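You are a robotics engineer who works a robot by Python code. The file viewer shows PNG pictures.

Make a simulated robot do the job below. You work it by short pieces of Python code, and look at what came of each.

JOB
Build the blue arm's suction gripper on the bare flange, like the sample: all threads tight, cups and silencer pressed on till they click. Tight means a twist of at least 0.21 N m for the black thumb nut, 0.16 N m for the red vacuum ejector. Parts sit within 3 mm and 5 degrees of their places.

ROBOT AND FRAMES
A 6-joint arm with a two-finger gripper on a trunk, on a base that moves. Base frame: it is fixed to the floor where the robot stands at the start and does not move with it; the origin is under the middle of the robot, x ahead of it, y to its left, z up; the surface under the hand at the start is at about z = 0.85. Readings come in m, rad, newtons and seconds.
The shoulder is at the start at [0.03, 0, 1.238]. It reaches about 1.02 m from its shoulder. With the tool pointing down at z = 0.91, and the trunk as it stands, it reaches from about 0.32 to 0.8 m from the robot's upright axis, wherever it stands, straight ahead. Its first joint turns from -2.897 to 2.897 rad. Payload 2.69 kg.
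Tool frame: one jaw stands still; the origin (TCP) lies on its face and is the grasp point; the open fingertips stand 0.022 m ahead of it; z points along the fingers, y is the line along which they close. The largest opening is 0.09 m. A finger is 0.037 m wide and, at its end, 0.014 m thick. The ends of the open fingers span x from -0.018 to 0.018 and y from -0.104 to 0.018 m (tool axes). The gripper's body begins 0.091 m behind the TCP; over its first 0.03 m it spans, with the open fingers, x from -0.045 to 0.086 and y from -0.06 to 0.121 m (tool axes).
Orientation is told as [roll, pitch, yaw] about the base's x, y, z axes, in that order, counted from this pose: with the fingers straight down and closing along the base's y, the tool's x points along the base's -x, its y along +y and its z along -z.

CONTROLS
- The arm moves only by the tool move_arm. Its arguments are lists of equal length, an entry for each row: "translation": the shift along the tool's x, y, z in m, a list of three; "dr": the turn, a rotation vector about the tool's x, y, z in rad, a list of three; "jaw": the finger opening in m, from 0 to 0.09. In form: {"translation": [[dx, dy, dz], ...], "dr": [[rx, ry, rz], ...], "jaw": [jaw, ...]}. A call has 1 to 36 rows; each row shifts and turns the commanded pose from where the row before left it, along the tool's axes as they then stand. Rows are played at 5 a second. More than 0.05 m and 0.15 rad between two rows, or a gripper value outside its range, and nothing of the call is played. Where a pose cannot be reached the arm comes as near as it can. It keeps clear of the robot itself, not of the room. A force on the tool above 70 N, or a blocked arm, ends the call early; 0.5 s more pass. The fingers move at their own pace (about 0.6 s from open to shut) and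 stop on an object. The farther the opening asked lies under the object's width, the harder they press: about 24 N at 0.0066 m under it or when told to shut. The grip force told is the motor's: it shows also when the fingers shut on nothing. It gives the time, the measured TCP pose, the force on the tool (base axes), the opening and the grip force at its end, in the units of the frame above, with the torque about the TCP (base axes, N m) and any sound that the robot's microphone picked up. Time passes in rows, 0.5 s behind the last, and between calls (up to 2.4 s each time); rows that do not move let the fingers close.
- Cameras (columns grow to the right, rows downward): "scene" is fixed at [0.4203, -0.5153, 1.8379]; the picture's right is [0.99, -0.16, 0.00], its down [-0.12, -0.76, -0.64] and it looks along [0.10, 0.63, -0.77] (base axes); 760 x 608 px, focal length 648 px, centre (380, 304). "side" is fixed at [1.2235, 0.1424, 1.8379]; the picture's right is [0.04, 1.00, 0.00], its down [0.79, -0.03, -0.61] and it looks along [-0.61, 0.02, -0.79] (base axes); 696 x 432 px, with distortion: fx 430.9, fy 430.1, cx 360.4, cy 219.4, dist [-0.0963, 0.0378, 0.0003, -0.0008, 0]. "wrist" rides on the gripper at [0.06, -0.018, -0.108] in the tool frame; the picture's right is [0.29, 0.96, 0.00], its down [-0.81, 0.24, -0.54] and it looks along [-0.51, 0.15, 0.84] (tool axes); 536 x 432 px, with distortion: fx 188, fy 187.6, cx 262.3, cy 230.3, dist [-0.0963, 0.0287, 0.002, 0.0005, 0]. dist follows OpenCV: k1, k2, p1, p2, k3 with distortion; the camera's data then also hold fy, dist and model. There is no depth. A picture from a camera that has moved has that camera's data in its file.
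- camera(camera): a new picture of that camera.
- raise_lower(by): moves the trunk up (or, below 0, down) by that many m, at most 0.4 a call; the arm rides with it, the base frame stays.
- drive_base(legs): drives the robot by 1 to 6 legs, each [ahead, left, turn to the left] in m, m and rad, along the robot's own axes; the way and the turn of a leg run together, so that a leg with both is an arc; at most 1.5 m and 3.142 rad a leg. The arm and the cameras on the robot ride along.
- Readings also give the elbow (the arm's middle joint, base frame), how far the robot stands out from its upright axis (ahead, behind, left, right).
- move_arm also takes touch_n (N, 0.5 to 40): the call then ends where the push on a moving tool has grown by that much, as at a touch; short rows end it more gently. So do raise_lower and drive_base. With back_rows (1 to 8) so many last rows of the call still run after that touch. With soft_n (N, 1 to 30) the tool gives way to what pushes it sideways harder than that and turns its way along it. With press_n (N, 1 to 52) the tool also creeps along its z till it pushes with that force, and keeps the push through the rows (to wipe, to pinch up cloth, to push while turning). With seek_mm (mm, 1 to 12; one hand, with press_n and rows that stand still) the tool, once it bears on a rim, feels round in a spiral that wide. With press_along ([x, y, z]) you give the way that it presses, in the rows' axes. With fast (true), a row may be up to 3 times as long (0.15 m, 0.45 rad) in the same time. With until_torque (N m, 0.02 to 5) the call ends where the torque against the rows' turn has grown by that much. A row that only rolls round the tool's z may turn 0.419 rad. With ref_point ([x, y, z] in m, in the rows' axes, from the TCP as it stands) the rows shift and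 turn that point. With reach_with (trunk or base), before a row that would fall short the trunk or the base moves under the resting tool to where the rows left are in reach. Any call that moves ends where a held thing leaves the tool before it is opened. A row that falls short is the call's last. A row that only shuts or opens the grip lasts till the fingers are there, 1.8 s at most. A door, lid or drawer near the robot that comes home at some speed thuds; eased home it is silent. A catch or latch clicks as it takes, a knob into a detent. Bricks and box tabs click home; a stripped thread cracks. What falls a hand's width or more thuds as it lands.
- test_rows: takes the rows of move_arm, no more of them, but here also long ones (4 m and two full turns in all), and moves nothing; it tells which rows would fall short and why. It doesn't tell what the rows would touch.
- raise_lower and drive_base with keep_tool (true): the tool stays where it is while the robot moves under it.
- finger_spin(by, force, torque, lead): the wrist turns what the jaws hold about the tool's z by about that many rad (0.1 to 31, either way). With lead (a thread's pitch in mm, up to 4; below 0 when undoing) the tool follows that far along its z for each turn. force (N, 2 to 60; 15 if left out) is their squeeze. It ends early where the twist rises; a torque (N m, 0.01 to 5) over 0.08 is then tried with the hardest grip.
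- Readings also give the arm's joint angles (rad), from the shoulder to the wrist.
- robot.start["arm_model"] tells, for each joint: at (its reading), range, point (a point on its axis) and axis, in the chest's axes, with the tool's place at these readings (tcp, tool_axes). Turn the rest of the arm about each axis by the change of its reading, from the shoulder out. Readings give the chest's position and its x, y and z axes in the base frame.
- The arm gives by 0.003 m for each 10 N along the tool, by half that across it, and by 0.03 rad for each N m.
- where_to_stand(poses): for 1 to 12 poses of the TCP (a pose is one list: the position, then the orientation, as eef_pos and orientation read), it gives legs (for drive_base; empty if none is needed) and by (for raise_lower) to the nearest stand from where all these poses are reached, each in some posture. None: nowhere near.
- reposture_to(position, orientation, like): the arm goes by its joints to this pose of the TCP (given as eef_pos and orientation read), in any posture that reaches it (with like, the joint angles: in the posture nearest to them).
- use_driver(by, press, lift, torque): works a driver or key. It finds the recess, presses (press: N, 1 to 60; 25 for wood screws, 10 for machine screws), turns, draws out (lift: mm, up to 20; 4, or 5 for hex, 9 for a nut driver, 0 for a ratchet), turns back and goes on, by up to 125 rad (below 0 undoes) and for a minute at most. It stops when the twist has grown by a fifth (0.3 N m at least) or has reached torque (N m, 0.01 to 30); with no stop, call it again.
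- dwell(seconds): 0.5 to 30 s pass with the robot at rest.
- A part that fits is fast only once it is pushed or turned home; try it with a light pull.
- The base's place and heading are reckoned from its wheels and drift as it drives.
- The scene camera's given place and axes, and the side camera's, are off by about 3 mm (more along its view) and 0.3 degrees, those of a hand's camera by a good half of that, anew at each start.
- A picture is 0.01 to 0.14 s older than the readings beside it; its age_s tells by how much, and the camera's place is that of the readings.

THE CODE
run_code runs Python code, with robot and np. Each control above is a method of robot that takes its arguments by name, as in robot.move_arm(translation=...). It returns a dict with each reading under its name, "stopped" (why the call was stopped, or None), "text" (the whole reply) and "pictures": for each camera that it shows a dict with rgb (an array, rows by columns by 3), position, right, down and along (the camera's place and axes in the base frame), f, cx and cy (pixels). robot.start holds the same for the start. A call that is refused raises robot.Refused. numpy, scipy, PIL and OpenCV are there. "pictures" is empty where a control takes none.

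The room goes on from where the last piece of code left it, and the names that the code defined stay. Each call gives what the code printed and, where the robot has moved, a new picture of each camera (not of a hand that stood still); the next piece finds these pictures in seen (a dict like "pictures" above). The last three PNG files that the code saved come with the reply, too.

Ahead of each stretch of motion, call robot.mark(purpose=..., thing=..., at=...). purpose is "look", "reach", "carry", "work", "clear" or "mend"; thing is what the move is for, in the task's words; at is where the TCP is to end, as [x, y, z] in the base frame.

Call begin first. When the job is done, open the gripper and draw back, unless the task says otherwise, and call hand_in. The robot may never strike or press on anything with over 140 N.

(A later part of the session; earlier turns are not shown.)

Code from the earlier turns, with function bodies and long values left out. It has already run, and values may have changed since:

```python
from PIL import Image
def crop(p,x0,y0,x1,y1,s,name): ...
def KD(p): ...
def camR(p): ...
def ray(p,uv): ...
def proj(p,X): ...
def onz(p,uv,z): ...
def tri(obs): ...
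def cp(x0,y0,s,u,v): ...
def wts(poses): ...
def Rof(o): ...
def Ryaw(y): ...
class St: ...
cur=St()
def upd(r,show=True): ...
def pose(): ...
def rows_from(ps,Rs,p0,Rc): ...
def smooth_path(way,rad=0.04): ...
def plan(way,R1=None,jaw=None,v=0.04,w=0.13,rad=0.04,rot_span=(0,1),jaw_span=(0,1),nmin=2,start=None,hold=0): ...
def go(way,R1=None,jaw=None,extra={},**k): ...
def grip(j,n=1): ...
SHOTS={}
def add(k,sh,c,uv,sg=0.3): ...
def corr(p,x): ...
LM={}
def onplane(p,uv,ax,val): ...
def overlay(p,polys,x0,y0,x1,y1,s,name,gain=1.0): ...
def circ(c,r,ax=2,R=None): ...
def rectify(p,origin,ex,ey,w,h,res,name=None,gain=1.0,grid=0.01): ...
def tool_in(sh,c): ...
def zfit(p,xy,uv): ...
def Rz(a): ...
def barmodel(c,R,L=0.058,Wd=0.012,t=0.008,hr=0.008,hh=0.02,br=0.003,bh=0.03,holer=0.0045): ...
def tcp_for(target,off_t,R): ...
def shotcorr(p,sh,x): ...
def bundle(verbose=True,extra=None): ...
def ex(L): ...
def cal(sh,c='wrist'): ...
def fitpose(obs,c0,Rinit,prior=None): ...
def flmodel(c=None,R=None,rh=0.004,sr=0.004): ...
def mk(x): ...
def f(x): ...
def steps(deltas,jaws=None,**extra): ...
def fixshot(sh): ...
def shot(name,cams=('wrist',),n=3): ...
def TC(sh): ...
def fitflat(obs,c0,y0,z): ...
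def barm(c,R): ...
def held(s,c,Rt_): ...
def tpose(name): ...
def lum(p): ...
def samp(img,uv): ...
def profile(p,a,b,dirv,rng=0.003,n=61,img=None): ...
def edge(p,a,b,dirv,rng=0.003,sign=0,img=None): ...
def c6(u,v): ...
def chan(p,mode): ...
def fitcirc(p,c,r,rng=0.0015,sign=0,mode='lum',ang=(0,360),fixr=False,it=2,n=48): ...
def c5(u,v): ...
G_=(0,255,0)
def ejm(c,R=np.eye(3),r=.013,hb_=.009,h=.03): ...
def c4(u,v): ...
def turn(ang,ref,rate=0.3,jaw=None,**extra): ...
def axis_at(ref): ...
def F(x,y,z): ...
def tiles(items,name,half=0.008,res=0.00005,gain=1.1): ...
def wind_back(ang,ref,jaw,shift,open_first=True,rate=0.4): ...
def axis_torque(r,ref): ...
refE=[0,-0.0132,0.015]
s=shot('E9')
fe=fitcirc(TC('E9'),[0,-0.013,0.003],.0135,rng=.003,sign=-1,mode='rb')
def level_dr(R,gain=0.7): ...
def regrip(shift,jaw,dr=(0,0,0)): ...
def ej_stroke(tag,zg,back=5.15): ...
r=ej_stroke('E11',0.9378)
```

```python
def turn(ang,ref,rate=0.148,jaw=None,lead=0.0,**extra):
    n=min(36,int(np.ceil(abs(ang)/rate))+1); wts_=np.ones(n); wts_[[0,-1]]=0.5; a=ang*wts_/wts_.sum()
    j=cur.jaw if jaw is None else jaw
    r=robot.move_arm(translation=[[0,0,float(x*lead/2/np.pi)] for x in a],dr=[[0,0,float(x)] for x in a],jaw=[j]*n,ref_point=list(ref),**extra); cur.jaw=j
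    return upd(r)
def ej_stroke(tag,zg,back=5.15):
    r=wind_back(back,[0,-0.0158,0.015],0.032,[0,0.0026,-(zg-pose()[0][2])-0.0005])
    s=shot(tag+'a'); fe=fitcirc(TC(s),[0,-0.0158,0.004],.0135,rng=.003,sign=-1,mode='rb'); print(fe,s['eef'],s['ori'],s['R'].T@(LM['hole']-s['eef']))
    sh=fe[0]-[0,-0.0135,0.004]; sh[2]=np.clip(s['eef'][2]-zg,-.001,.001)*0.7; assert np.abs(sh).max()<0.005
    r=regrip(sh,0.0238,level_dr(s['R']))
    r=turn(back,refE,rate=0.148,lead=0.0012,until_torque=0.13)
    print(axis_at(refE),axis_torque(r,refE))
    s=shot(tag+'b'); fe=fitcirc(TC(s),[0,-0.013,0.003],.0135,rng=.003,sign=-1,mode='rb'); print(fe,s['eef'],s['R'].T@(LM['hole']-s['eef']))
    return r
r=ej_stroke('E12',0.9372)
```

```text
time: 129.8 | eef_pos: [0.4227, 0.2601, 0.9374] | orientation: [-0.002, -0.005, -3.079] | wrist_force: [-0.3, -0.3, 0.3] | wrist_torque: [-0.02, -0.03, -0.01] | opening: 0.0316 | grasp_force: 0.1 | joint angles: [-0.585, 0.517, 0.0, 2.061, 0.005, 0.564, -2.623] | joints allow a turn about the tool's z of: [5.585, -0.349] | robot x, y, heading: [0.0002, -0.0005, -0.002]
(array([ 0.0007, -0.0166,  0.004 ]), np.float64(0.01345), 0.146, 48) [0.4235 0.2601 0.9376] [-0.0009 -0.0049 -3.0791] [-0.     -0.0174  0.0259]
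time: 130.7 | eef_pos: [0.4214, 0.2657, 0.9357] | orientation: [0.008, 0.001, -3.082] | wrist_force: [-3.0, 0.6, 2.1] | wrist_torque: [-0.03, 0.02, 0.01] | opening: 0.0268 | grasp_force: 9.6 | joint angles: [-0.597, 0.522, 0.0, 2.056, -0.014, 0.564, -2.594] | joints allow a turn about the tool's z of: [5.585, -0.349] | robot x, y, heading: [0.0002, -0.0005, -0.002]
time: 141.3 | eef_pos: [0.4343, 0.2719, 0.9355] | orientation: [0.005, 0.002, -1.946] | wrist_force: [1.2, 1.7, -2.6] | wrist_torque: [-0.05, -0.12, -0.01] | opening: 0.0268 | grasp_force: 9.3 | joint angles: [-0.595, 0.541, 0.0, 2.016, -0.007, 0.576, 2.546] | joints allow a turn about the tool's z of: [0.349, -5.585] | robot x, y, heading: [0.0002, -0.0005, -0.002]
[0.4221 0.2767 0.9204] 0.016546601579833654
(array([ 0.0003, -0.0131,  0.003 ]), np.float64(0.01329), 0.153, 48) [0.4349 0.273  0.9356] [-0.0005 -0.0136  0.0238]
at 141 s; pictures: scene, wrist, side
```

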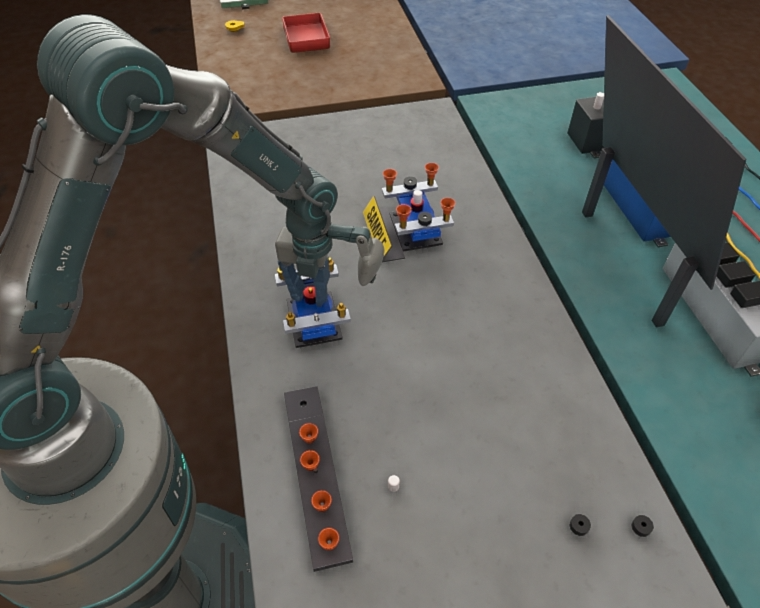

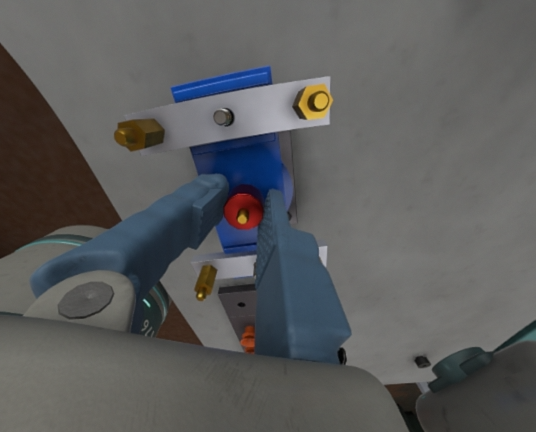

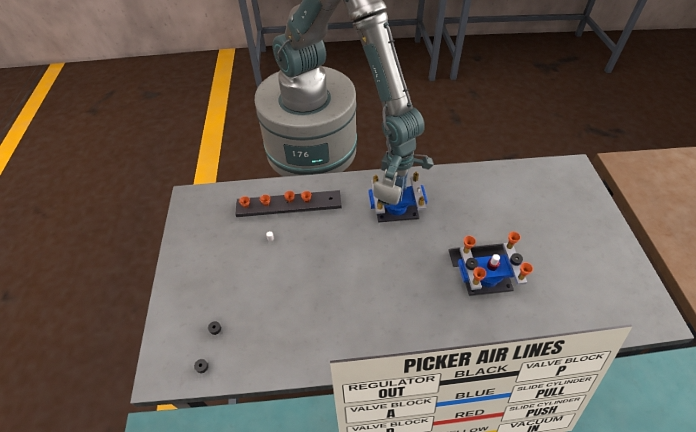

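```python
for nm in('E9','E10b','E11b','E12b'):
    w_=cal(nm); sh=SHOTS[nm]
    a=fitcirc(w_,LM['studP'],.0031,rng=.0012,sign=-1); b=fitcirc(w_,LM['bPf'],.003,rng=.0012,sign=-1); 
    t_=fitcirc(w_,[*LM['hole'][:2],0.932],.0135,rng=.003,sign=-1,mode='rb')
    off=(t_[0]-LM['hole'])-(a[0]-LM['studP']); o,d=ray(w_,proj(w_,t_[0])[0])
    dz=-(off[:2]@d[:2])/(d[:2]@d[:2])*d[2]
    print(nm,a[0],b[0],t_,'top z',round(0.932+dz,4))
overlay(w_,[(circ([*t_[0][:2],z],.0134),G_) for z in(0.932,0.912)],210,175,280,240,14,'a.png',1.6)
sc=robot.camera(camera='scene')['pictures']['scene']; crop(sc,285,265,340,320,16,'b.png')
```

```text
E9 [0.42   0.3353 0.9358] [0.4651 0.3384 0.9522] (array([0.4226, 0.2759, 0.932 ]), np.float64(0.01382), 0.147, 48) top z 0.9362
E10b [0.4183 0.3349 0.9358] [0.4651 0.3375 0.9522] (array([0.4218, 0.276 , 0.932 ]), np.float64(0.01371), 0.148, 48) top z 0.9346
E11b [0.418  0.335  0.9358] [0.4645 0.3375 0.9522] (array([0.4218, 0.2771, 0.932 ]), np.float64(0.01348), 0.129, 48) top z 0.9327
E12b [0.4188 0.3351 0.9358] [0.4652 0.3378 0.9522] (array([0.4228, 0.2779, 0.932 ]), np.float64(0.01335), 0.145, 48) top z 0.9314
at 141 s; pictures: a.png, b.png
```

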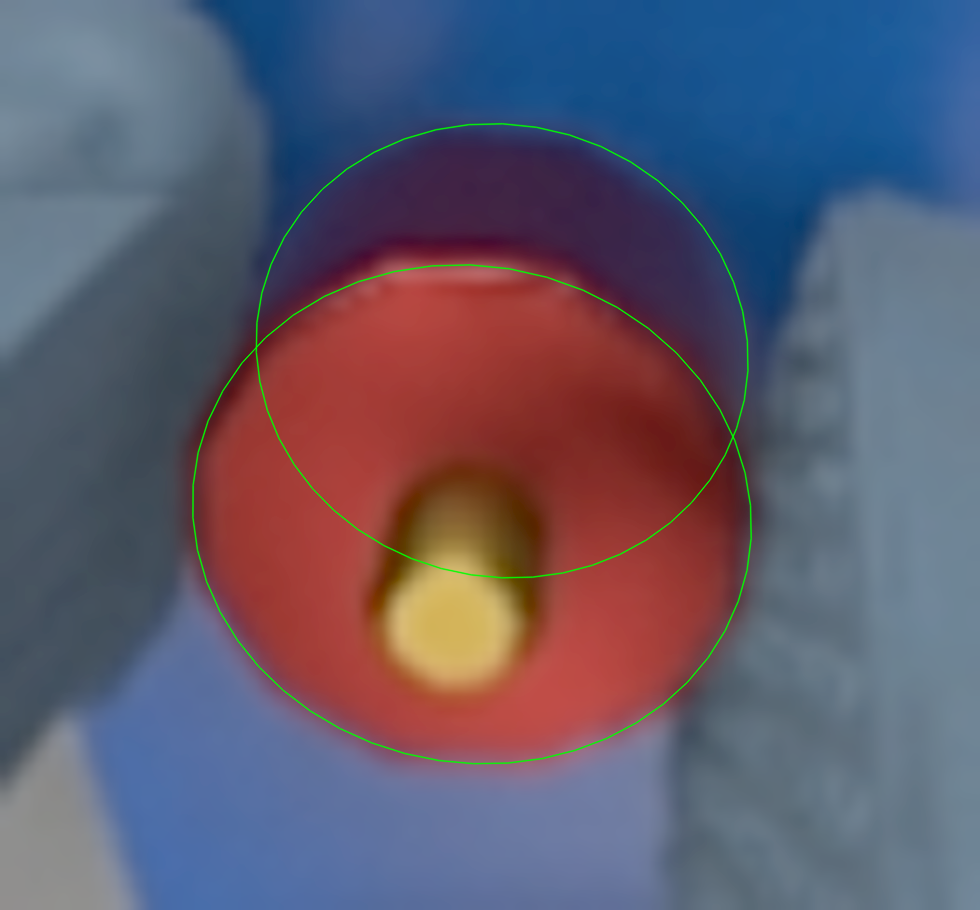

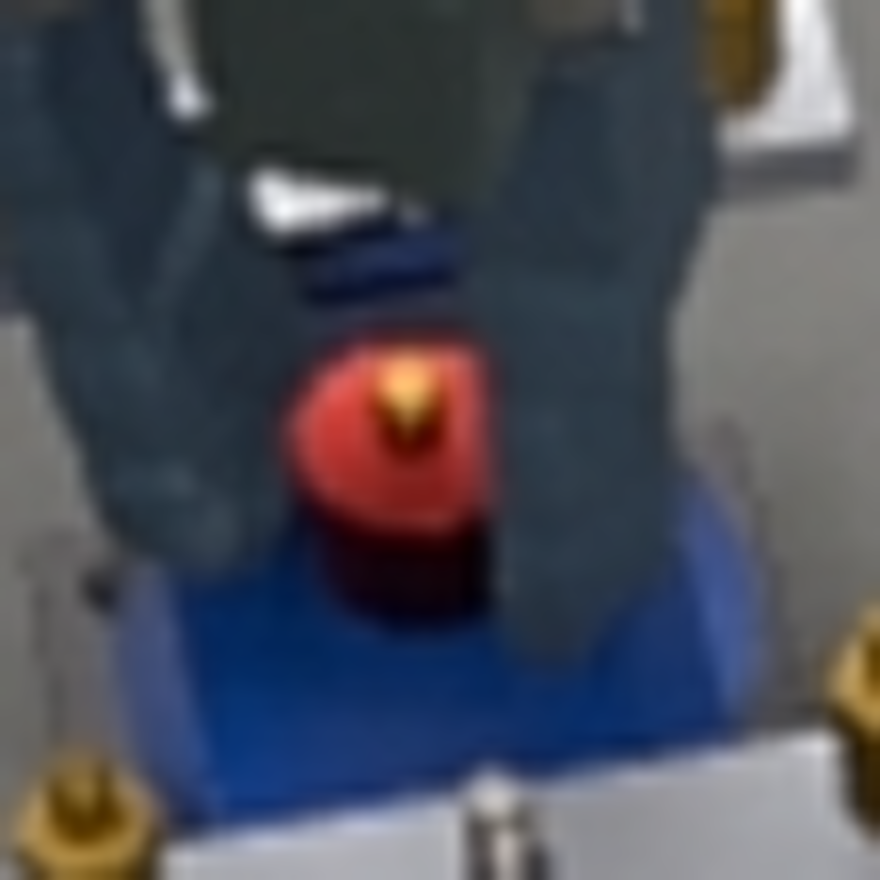

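```python
def ej_stroke(tag,zg,back=5.15):
    r=wind_back(back,[0,-0.0158,0.015],0.032,[0,0.0026,-(zg-pose()[0][2])+0.0003])
    s=shot(tag+'a'); fe=fitcirc(TC(s),[0,-0.0158,0.005],.0135,rng=.003,sign=-1,mode='rb'); print(fe,s['eef'],s['ori'],s['R'].T@(LM['hole']-s['eef']))
    sh=(fe[0]-[0,-0.0137,0.005])*[0.6,1,1]; sh[2]=np.clip(s['eef'][2]-zg,-.001,.001)*0.5; assert np.abs(sh).max()<0.005
    r=regrip(sh,0.0238)
    r=turn(back,refE,rate=0.148,lead=0.0012,until_torque=0.13)
    print(axis_at(refE),axis_torque(r,refE))
    s=shot(tag+'b'); fe=fitcirc(TC(s),[0,-0.013,0.005],.0135,rng=.003,sign=-1,mode='rb'); print(fe,s['eef'],s['R'].T@(LM['hole']-s['eef']))
    return r
r=ej_stroke('E13',0.9363)
```

```text
time: 145.4 | eef_pos: [0.4232, 0.262, 0.9404] | orientation: [0.0, 0.0, -3.075] | wrist_force: [0.7, 0.8, 0.4] | wrist_torque: [0.01, 0.03, 0.0] | opening: 0.0318 | grasp_force: 0.0 | joint angles: [-0.588, 0.511, 0.0, 2.058, -0.002, 0.569, -2.618] | joints allow a turn about the tool's z of: [5.585, -0.349] | robot x, y, heading: [0.0002, -0.0005, -0.002]
(array([ 0.0018, -0.0155,  0.005 ]), np.float64(0.01308), 0.086, 48) [0.4242 0.2618 0.9403] [ 0.0009  0.0004 -3.0753] [-0.0009 -0.0158  0.0286]
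time: 146.7 | eef_pos: [0.4245, 0.2652, 0.9393] | orientation: [0.003, 0.004, -3.083] | wrist_force: [-0.1, -0.8, 0.3] | wrist_torque: [-0.13, -0.01, 0.0] | opening: 0.0263 | grasp_force: 9.3 | joint angles: [-0.593, 0.515, 0.0, 2.053, -0.007, 0.567, -2.602] | joints allow a turn about the tool's z of: [5.585, -0.349] | robot x, y, heading: [0.0002, -0.0005, -0.002]
time: 150.7 | eef_pos: [0.4101, 0.2864, 0.9373] | orientation: [0.005, 0.001, 0.942] | wrist_force: [0.1, 0.7, -0.6] | wrist_torque: [0.06, 0.08, -0.11] | opening: 0.0263 | grasp_force: 9.2 | joint angles: [-0.641, 0.522, 0.0, 2.044, 0.009, 0.578, -0.309] | joints allow a turn about the tool's z of: [3.316, -2.618] | robot x, y, heading: [0.0003, -0.0005, -0.002] | stopped in row 17: the torque grew by the amount asked; the commanded pose is now the measured one
[0.4207 0.2787 0.9222] -0.11819715056205098
(array([ 0.0004, -0.013 ,  0.005 ]), np.float64(0.01325), 0.132, 48) [0.4114 0.2855 0.9386] [ 0.     -0.0136  0.0268]
at 151 s; pictures: scene, wrist, side
```

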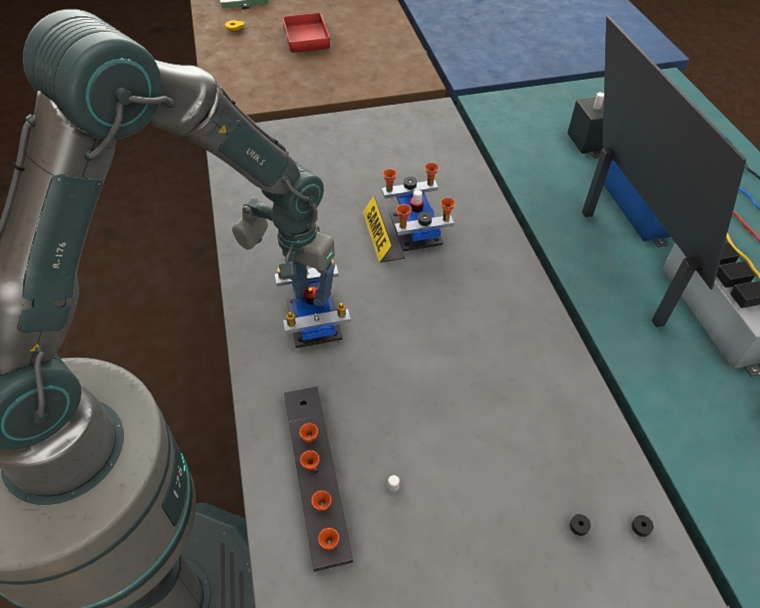

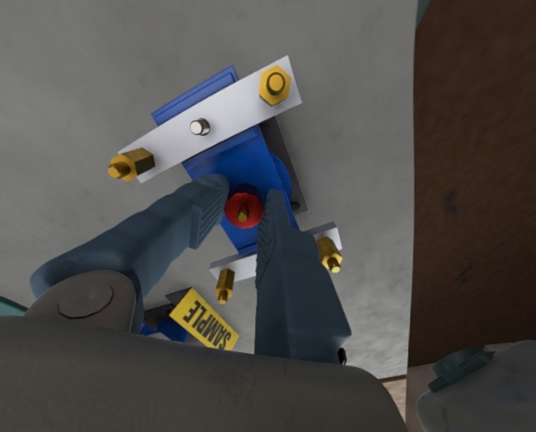

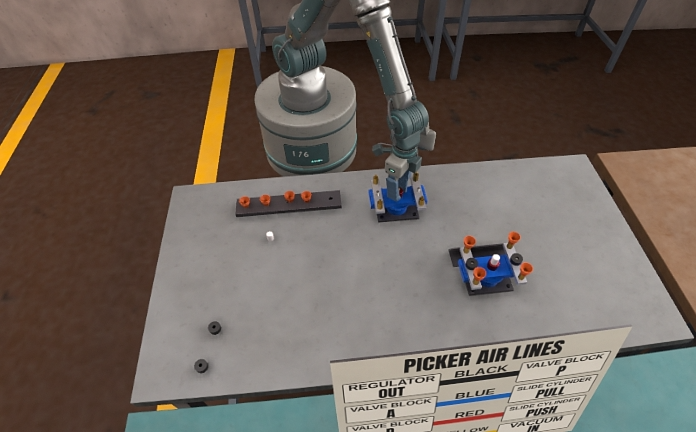

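```python
def slow_turn(ang,ref,jaw=None,n=2,hold=2):
    j=cur.jaw if jaw is None else jaw
    pre=[[0,0,0]] if j!=cur.jaw else []
    Dr=pre+[[0,0,ang/n]]*n+[[0,0,0]]*hold
    r=robot.move_arm(translation=[[0,0,0]]*len(Dr),dr=Dr,jaw=[j]*len(Dr),ref_point=list(ref)); cur.jaw=j
    upd(r); print('   twist',round(axis_torque(r,ref),3)); return r
def polyphase(s,c,r,n=12,mode='rb',sign=-1):
    p=TC(s); img=chan(p,mode); A=np.linspace(0,2*np.pi,240,endpoint=False); D=np.c_[np.cos(A),np.sin(A),0*A]; ts=np.linspace(-.0015,.0015,61)
    X=np.array(c)+(r+ts)[None,:,None]*D[:,None,:]; v=samp(img,proj(p,X.reshape(-1,3))).reshape(240,-1); g=np.gradient(v,axis=1)*sign
    rr=ts[g.argmax(1)]; rr=np.clip(rr-np.median(rr),-.0006,.0006); z=(rr*np.exp(1j*n*A)).mean()
    return round(np.angle(z)/n,3),round(abs(z)*2000,3)
print(polyphase(s:=SHOTS['E13b'],[0.0004,-0.013,0.005],.01325,mode='r'))
r=slow_turn(0.12,refE)
s=shot('E14'); fe=fitcirc(TC(s),[0,-0.013,0.005],.0135,rng=.003,sign=-1,mode='rb'); print(fe,polyphase(s,fe[0],fe[1],mode='r'))
```

```text
(np.float64(-0.133), np.float64(0.126))
time: 151.5 | eef_pos: [0.412, 0.2861, 0.9388] | orientation: [0.004, 0.006, 0.831] | wrist_force: [-1.6, -2.0, 0.2] | mean force: [-1.79, -1.39, -0.14] | wrist_torque: [0.07, 0.09, 0.09] | opening: 0.0263 | grasp_force: 9.0 | joint angles: [-0.642, 0.524, 0.0, 2.039, 0.005, 0.581, -0.192] | joints allow a turn about the tool's z of: [3.142, -2.793] | robot x, y, heading: [0.0002, -0.0005, -0.002]
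   twist 0.119
(array([-0.0004, -0.0131,  0.005 ]), np.float64(0.01327), 0.135, 48) (np.float64(-0.178), np.float64(0.137))
at 152 s; pictures: scene, wrist, side
```

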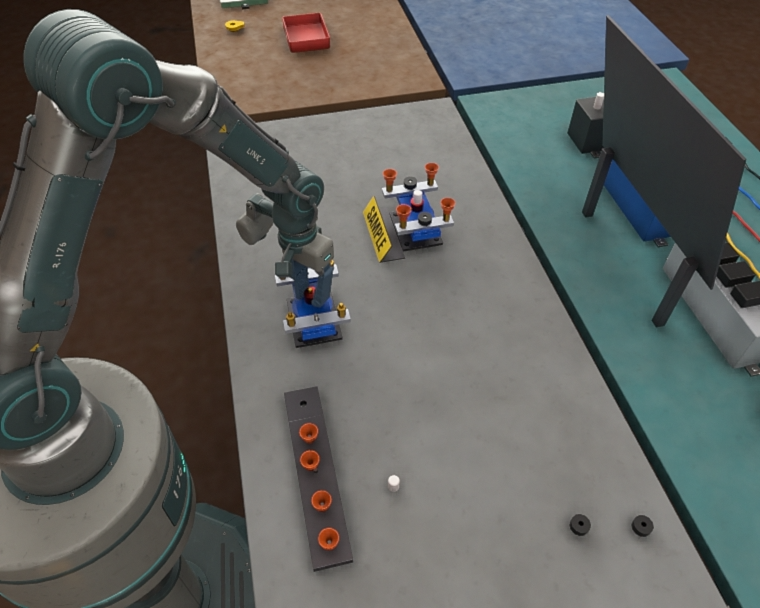

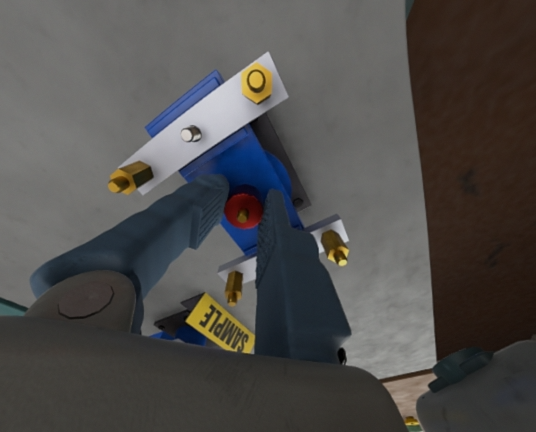

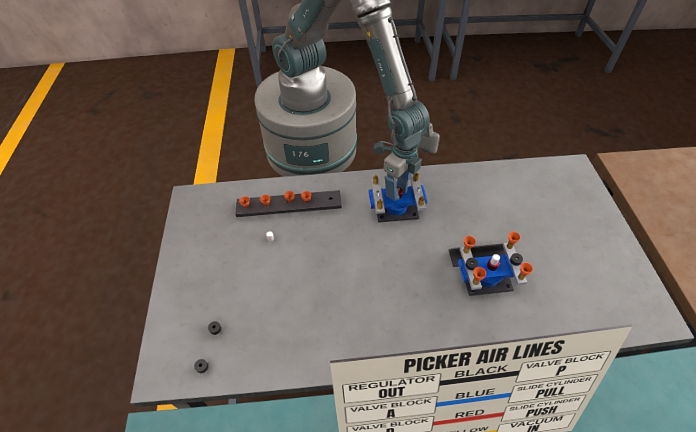

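```python
r=slow_turn(0.08,refE,jaw=0.0207)
s=shot('E15'); fe=fitcirc(TC(s),[0,-0.013,0.005],.0135,rng=.003,sign=-1,mode='rb'); print(fe,polyphase(s,fe[0],fe[1],mode='r'))
```

```text
time: 152.9 | eef_pos: [0.4124, 0.287, 0.9392] | orientation: [0.008, 0.005, 0.756] | wrist_force: [-1.8, 1.7, 0.7] | mean force: [-2.32, 1.03, 0.89] | wrist_torque: [0.09, 0.19, 0.16] | opening: 0.0263 | grasp_force: 18.5 | joint angles: [-0.639, 0.525, 0.0, 2.037, 0.012, 0.581, -0.126] | joints allow a turn about the tool's z of: [3.142, -2.793] | robot x, y, heading: [0.0002, -0.0005, -0.002]
   twist 0.173
(array([-0.0003, -0.0129,  0.005 ]), np.float64(0.01324), 0.135, 48) (np.float64(-0.242), np.float64(0.113))
at 153 s; pictures: scene, wrist, side
```

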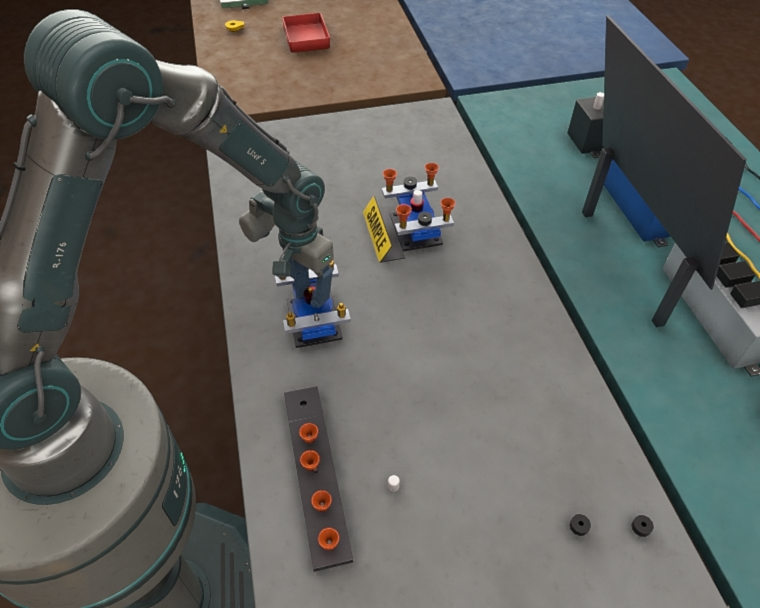

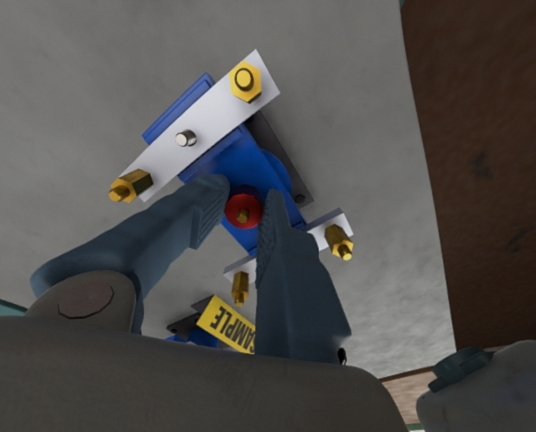

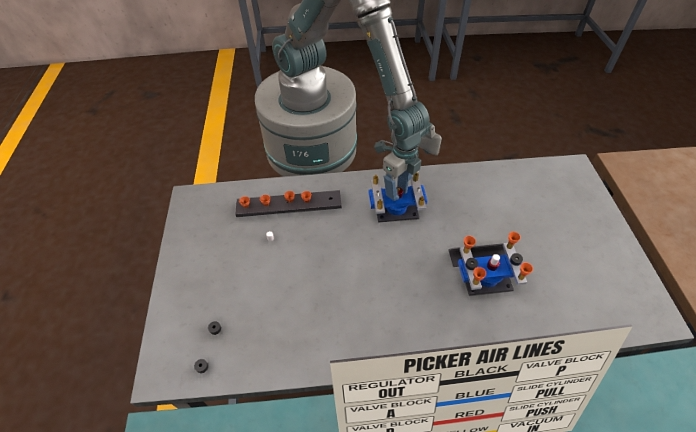

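```python
def twist_avg(ref,n=3):
    v=[axis_torque(cur.r,ref)]
    for i in range(n): v.append(axis_torque(upd(robot.dwell(seconds=0.5),False),ref))
    print('   twists',np.round(v,3),np.mean(v).round(3)); return np.mean(v)
r=slow_turn(0.08,refE); twist_avg(refE,2)
s=shot('E16'); fe=fitcirc(TC(s),[0,-0.013,0.005],.0135,rng=.003,sign=-1,mode='rb'); print(fe,polyphase(s,fe[0],fe[1],mode='r'))
ims=[rectify(cal(nm),LM['hole']+[-.018,.018,.0185],[1,0,0],[0,-1,0],.036,.036,.00006,None,1.6,grid=0) for nm in('E13b','E14','E15','E16')]
Image.fromarray(np.vstack([np.hstack(ims[:2]),np.hstack(ims[2:])])).save('a.png')
```

```text
time: 153.8 | eef_pos: [0.4129, 0.2875, 0.9393] | orientation: [0.007, 0.006, 0.675] | wrist_force: [-2.2, 0.5, 1.5] | mean force: [-2.07, 1.45, 0.38] | wrist_torque: [0.04, 0.07, 0.23] | opening: 0.0263 | grasp_force: 18.1 | joint angles: [-0.639, 0.527, 0.0, 2.033, 0.012, 0.586, -0.045] | joints allow a turn about the tool's z of: [2.967, -2.967] | robot x, y, heading: [0.0002, -0.0005, -0.002]
   twist 0.24
   twists [0.24  0.247 0.217] 0.235
(array([-0.0006, -0.0129,  0.005 ]), np.float64(0.01325), 0.143, 48) (np.float64(0.242), np.float64(0.088))
at 155 s; pictures: scene, wrist, side, a.png
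```

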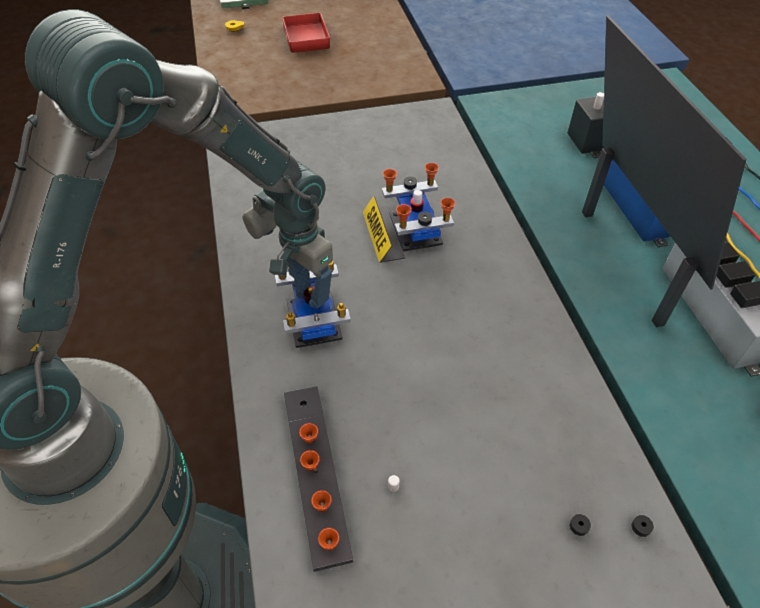

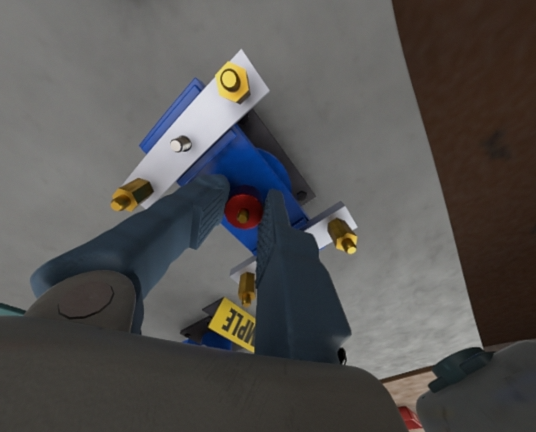

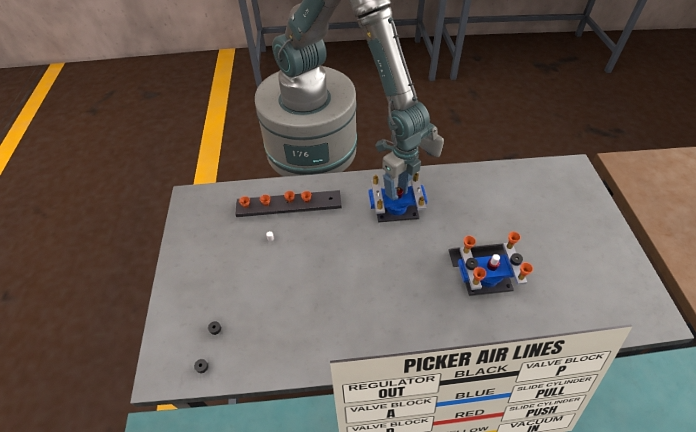

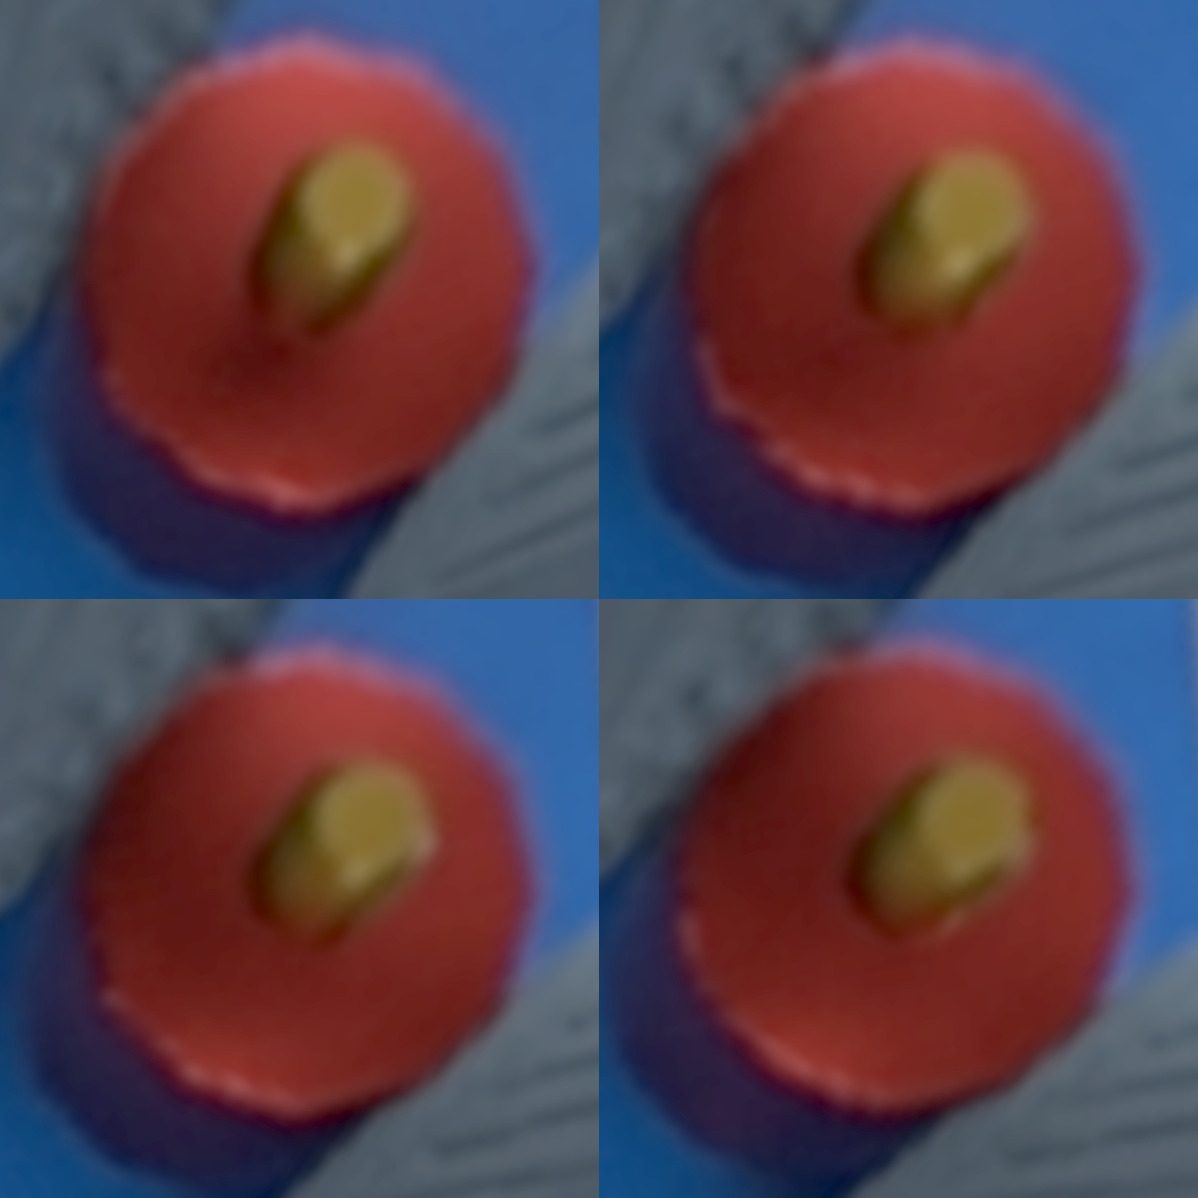

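```python
p,R=pose()
robot.mark(purpose='clear',thing='red vacuum ejector',at=(p+[0.02,-0.02,0.075]).tolist())
r=grip(0.033)
r=go([p+R@[0,0.003,-0.006],p+R@[0,0.003,-0.06],p+[0.02,-0.02,0.075]],Ryaw(0.75),v=0.025,rad=0.02,rot_span=(0.6,1))
s=shot('pre',('wrist','scene','side'))
robot.mark(purpose='reach',thing='first black thumb nut',at=[0.77,-0.187,0.91])
r=upd(robot.drive_base(legs=[[0.072,-0.15,0.0]])); print(r['chest position'])
s=shot('post',('wrist','scene','side'))
```

```text
time: 155.8 | eef_pos: [0.4124, 0.2869, 0.9398] | orientation: [0.004, 0.006, 0.665] | wrist_force: [-3.6, 2.8, -0.8] | mean force: [-3.05, 1.42, -1.28] | wrist_torque: [0.06, 0.02, -0.05] | opening: 0.0334 | grasp_force: 0.1 | joint angles: [-0.642, 0.525, 0.0, 2.035, 0.005, 0.583, -0.028] | joints allow a turn about the tool's z of: [2.967, -2.967] | robot x, y, heading: [0.0002, -0.0005, -0.002]
time: 158.1 | eef_pos: [0.4341, 0.2688, 1.0127] | orientation: [0.001, 0.001, 0.743] | wrist_force: [-0.6, 0.3, -0.2] | wrist_torque: [-0.02, -0.02, 0.0] | opening: 0.0334 | grasp_force: 0.1 | joint angles: [-0.588, 0.403, 0.0, 1.981, 0.002, 0.756, -0.157] | joints allow a turn about the tool's z of: [3.142, -2.793] | robot x, y, heading: [0.0002, -0.0005, -0.002]
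time: 159.9 | eef_pos: [0.5081, 0.1189, 1.012] | orientation: [-0.004, -0.004, 0.75] | wrist_force: [0.4, 0.3, 0.4] | wrist_torque: [0.02, 0.0, 0.02] | opening: 0.0334 | grasp_force: 0.0 | joint angles: [-0.59, 0.401, 0.0, 1.984, -0.005, 0.749, -0.159] | robot x, y, heading: [0.0763, -0.1508, -0.006]
[0.0755, -0.1489, 1.1385]
at 160 s; pictures: scene, wrist, side
```

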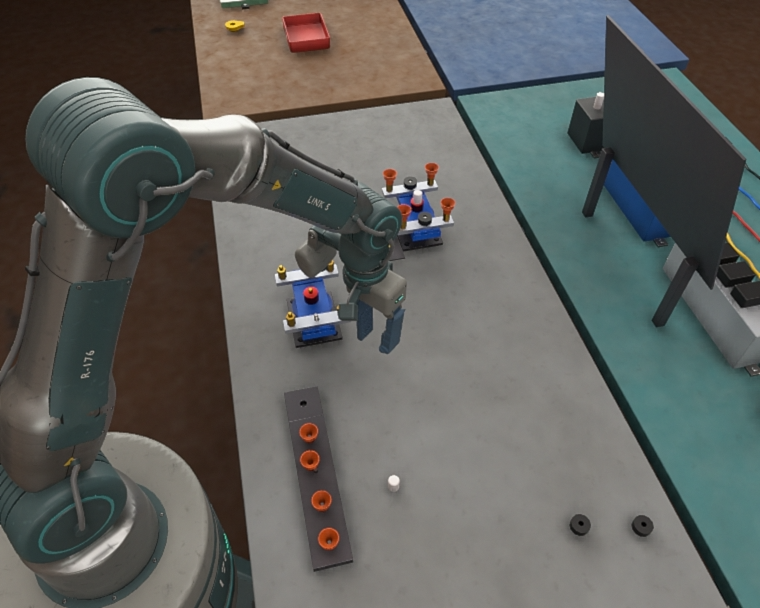

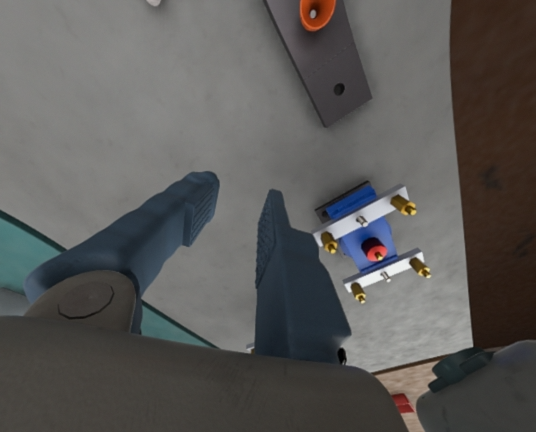

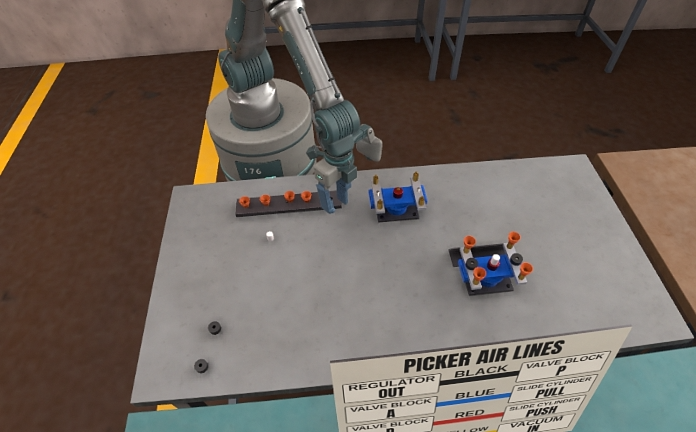

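```python
w=cal('post')
overlay(w,[(circ(LM[k],.003),G_) for k in('studM','studP','bMn','bMf','bPn','bPf')]+[([LM['tray1']],G_),([LM['tray2']],G_),(circ([*LM['ejtip'][:2],.8622],.0055),G_)],290,60,450,320,4.5,'a.png')
Rg=Ryaw(1.0); n1=LM['nut1']
hov=tcp_for(n1,[0,-0.0185,0.0],Rg); hov[2]=0.90
R2=Ryaw(1.48); h2=tcp_for(LM['nut2'],[0,-0.0145,0],R2); h2[2]=0.873
print(robot.test_rows(**plan([h2+[0,0,.04],h2],R2))['text'])
robot.mark(purpose='reach',thing='first black thumb nut',at=hov.tolist())
r=go([hov+[0,0,0.05],hov],Rg,0.04,v=0.042,rad=0.04,hold=1); print(hov)
s=shot('N1'); w=cal('N1'); cn=fitcirc(w,n1,.0145,rng=.004,sign=1,it=3); print(cn)
def nutm(c,r=.0145,h=.016): return [(circ(c,r),G_),(circ(np.array(c)-[0,0,h],r),G_),(circ(c,.004),G_)]
overlay(w,nutm(n1),190,150,310,240,10,'b.png',1.3)
```

```text
every row is in reach
time: 163.6 | eef_pos: [0.7699, -0.1887, 0.8987] | orientation: [0.002, -0.003, 1.0] | wrist_force: [0.5, 0.3, 0.2] | wrist_torque: [0.0, 0.02, 0.0] | opening: 0.039 | grasp_force: 0.0 | joint angles: [0.058, 0.934, 0.0, 1.328, 0.002, 0.876, -1.059] | joints allow a turn about the tool's z of: [4.014, -1.92] | robot x, y, heading: [0.0763, -0.1506, -0.004]
[ 0.7705 -0.1862  0.9   ]
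(array([ 0.7876, -0.1974,  0.8667]), np.float64(0.01619), 0.593, 48)
at 164 s; pictures: scene, wrist, side, a.png, b.png
```

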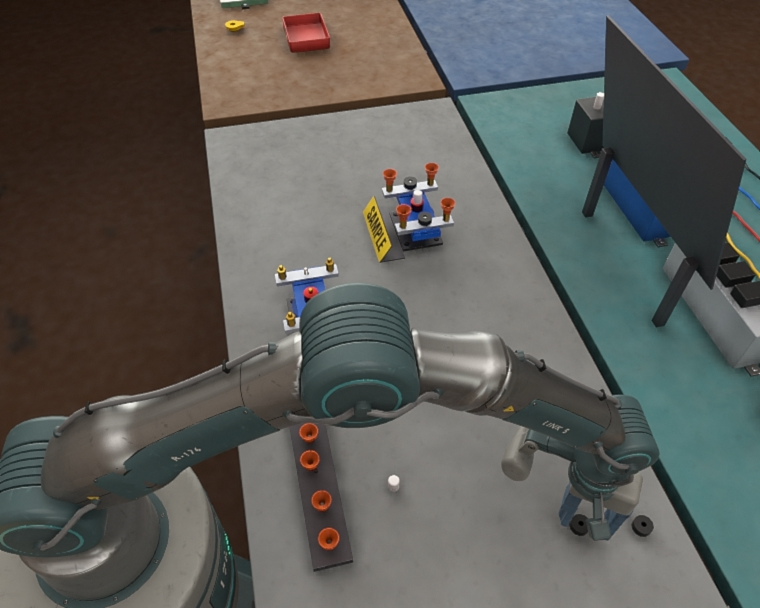

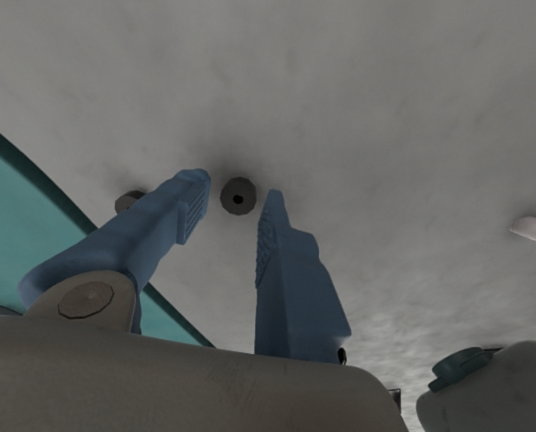

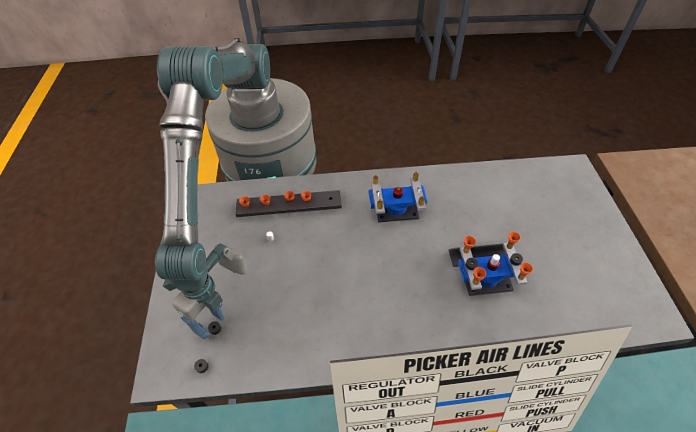

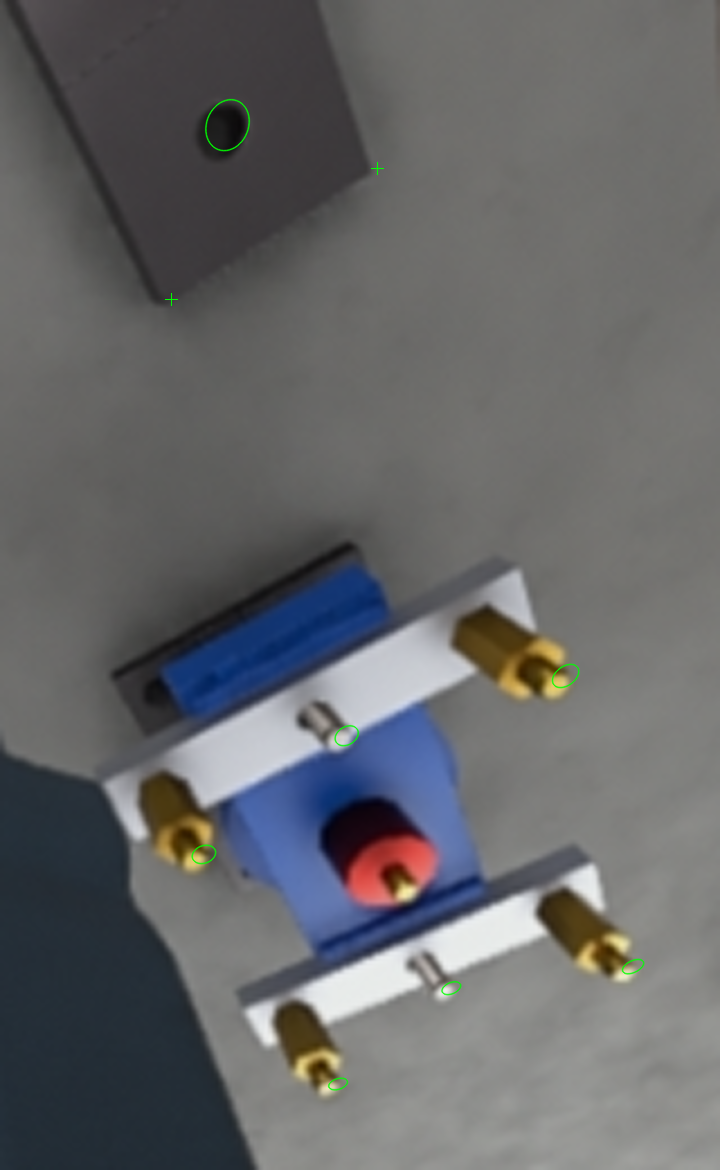

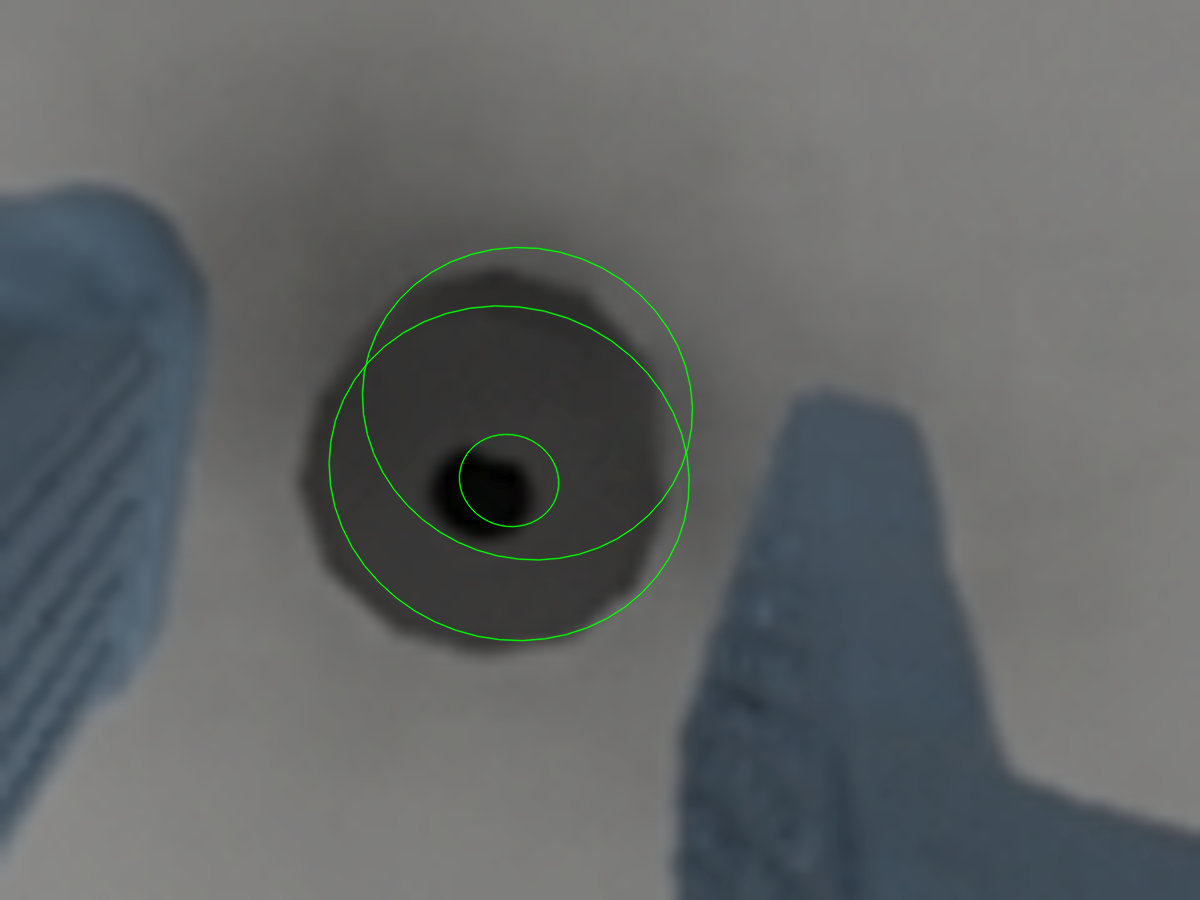

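```python
cn=fitcirc(w,onz(w,cp(190,150,10,481,494),0.865),.004,rng=.0015,sign=1); print(cn)
tg=tcp_for(cn[0],[0,-0.0155,0.0],Rg); tg[2]=0.876
mid=tcp_for(cn[0],[0,-0.0175,0.0],Rg); mid[2]=0.886
def go_touch(way,R1,jaw,depth,start,step=0.001,touch=2.5,v=0.008):
    rows=plan(way,R1,jaw,v=v,rad=0.008,start=start); n=int(round(depth/step))
    rows['translation']+=[[0,0,step]]*n; rows['dr']+=[[0,0,0]]*n; rows['jaw']+=[rows['jaw'][-1]]*n
    r=robot.move_arm(**rows,touch_n=touch); cur.jaw=rows['jaw'][-1]; return upd(r)
robot.mark(purpose='reach',thing='first black thumb nut',at=[tg[0],tg[1],0.873])
r=go_touch([mid,tg],Rg,0.036,0.007,(s['eef'],s['R']))
s=shot('N2'); print(s['eef'])
r=grip(0.0)
s=shot('N3'); print(s['eef'])
tcn=TC(s); ct=fitcirc(tcn,[0,-0.0143,0.008],.004,rng=.0025,sign=1); print(ct)
overlay(tcn,[(circ(ct[0],.0145),G_),(circ(ct[0]+[0,0,.0143],.0145),G_),(circ(ct[0],.004),G_)],190,160,310,250,10,'a.png',1.5)
crop(s['wrist'],190,160,310,250,10,'b.png')
```

```text
(array([ 0.789 , -0.1951,  0.865 ]), np.float64(0.00411), 0.069, 48)
time: 166.8 | eef_pos: [0.775, -0.184, 0.8729] | orientation: [0.004, -0.001, 1.0] | wrist_force: [-0.4, 0.0, 0.8] | wrist_torque: [0.0, -0.01, -0.01] | opening: 0.0361 | grasp_force: 0.0 | joint angles: [0.051, 0.99, 0.0, 1.293, 0.002, 0.857, -1.052] | joints allow a turn about the tool's z of: [4.014, -1.92] | robot x, y, heading: [0.0763, -0.1506, -0.004] | stopped in row 12: the force on the tool changed by as much as was asked; the commanded pose now lies on the row's line, as far along as the tool got
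[ 0.7756 -0.1848  0.873 ]
time: 167.3 | eef_pos: [0.7749, -0.1839, 0.8729] | orientation: [-0.004, -0.001, 1.0] | wrist_force: [-0.2, 0.3, 0.8] | mean force: [-0.26, -0.29, 1.59] | wrist_torque: [-0.02, 0.06, 0.0] | opening: 0.0279 | grasp_force: 23.6 | joint angles: [0.051, 0.986, 0.0, 1.302, 0.0, 0.845, -1.051] | joints allow a turn about the tool's z of: [4.014, -1.92] | robot x, y, heading: [0.0763, -0.1506, -0.004]
[ 0.7758 -0.1847  0.8723]
(array([ 0.0005, -0.0139,  0.008 ]), np.float64(0.00429), 0.034, 48)
at 167 s; pictures: scene, wrist, side, a.png, b.png
```

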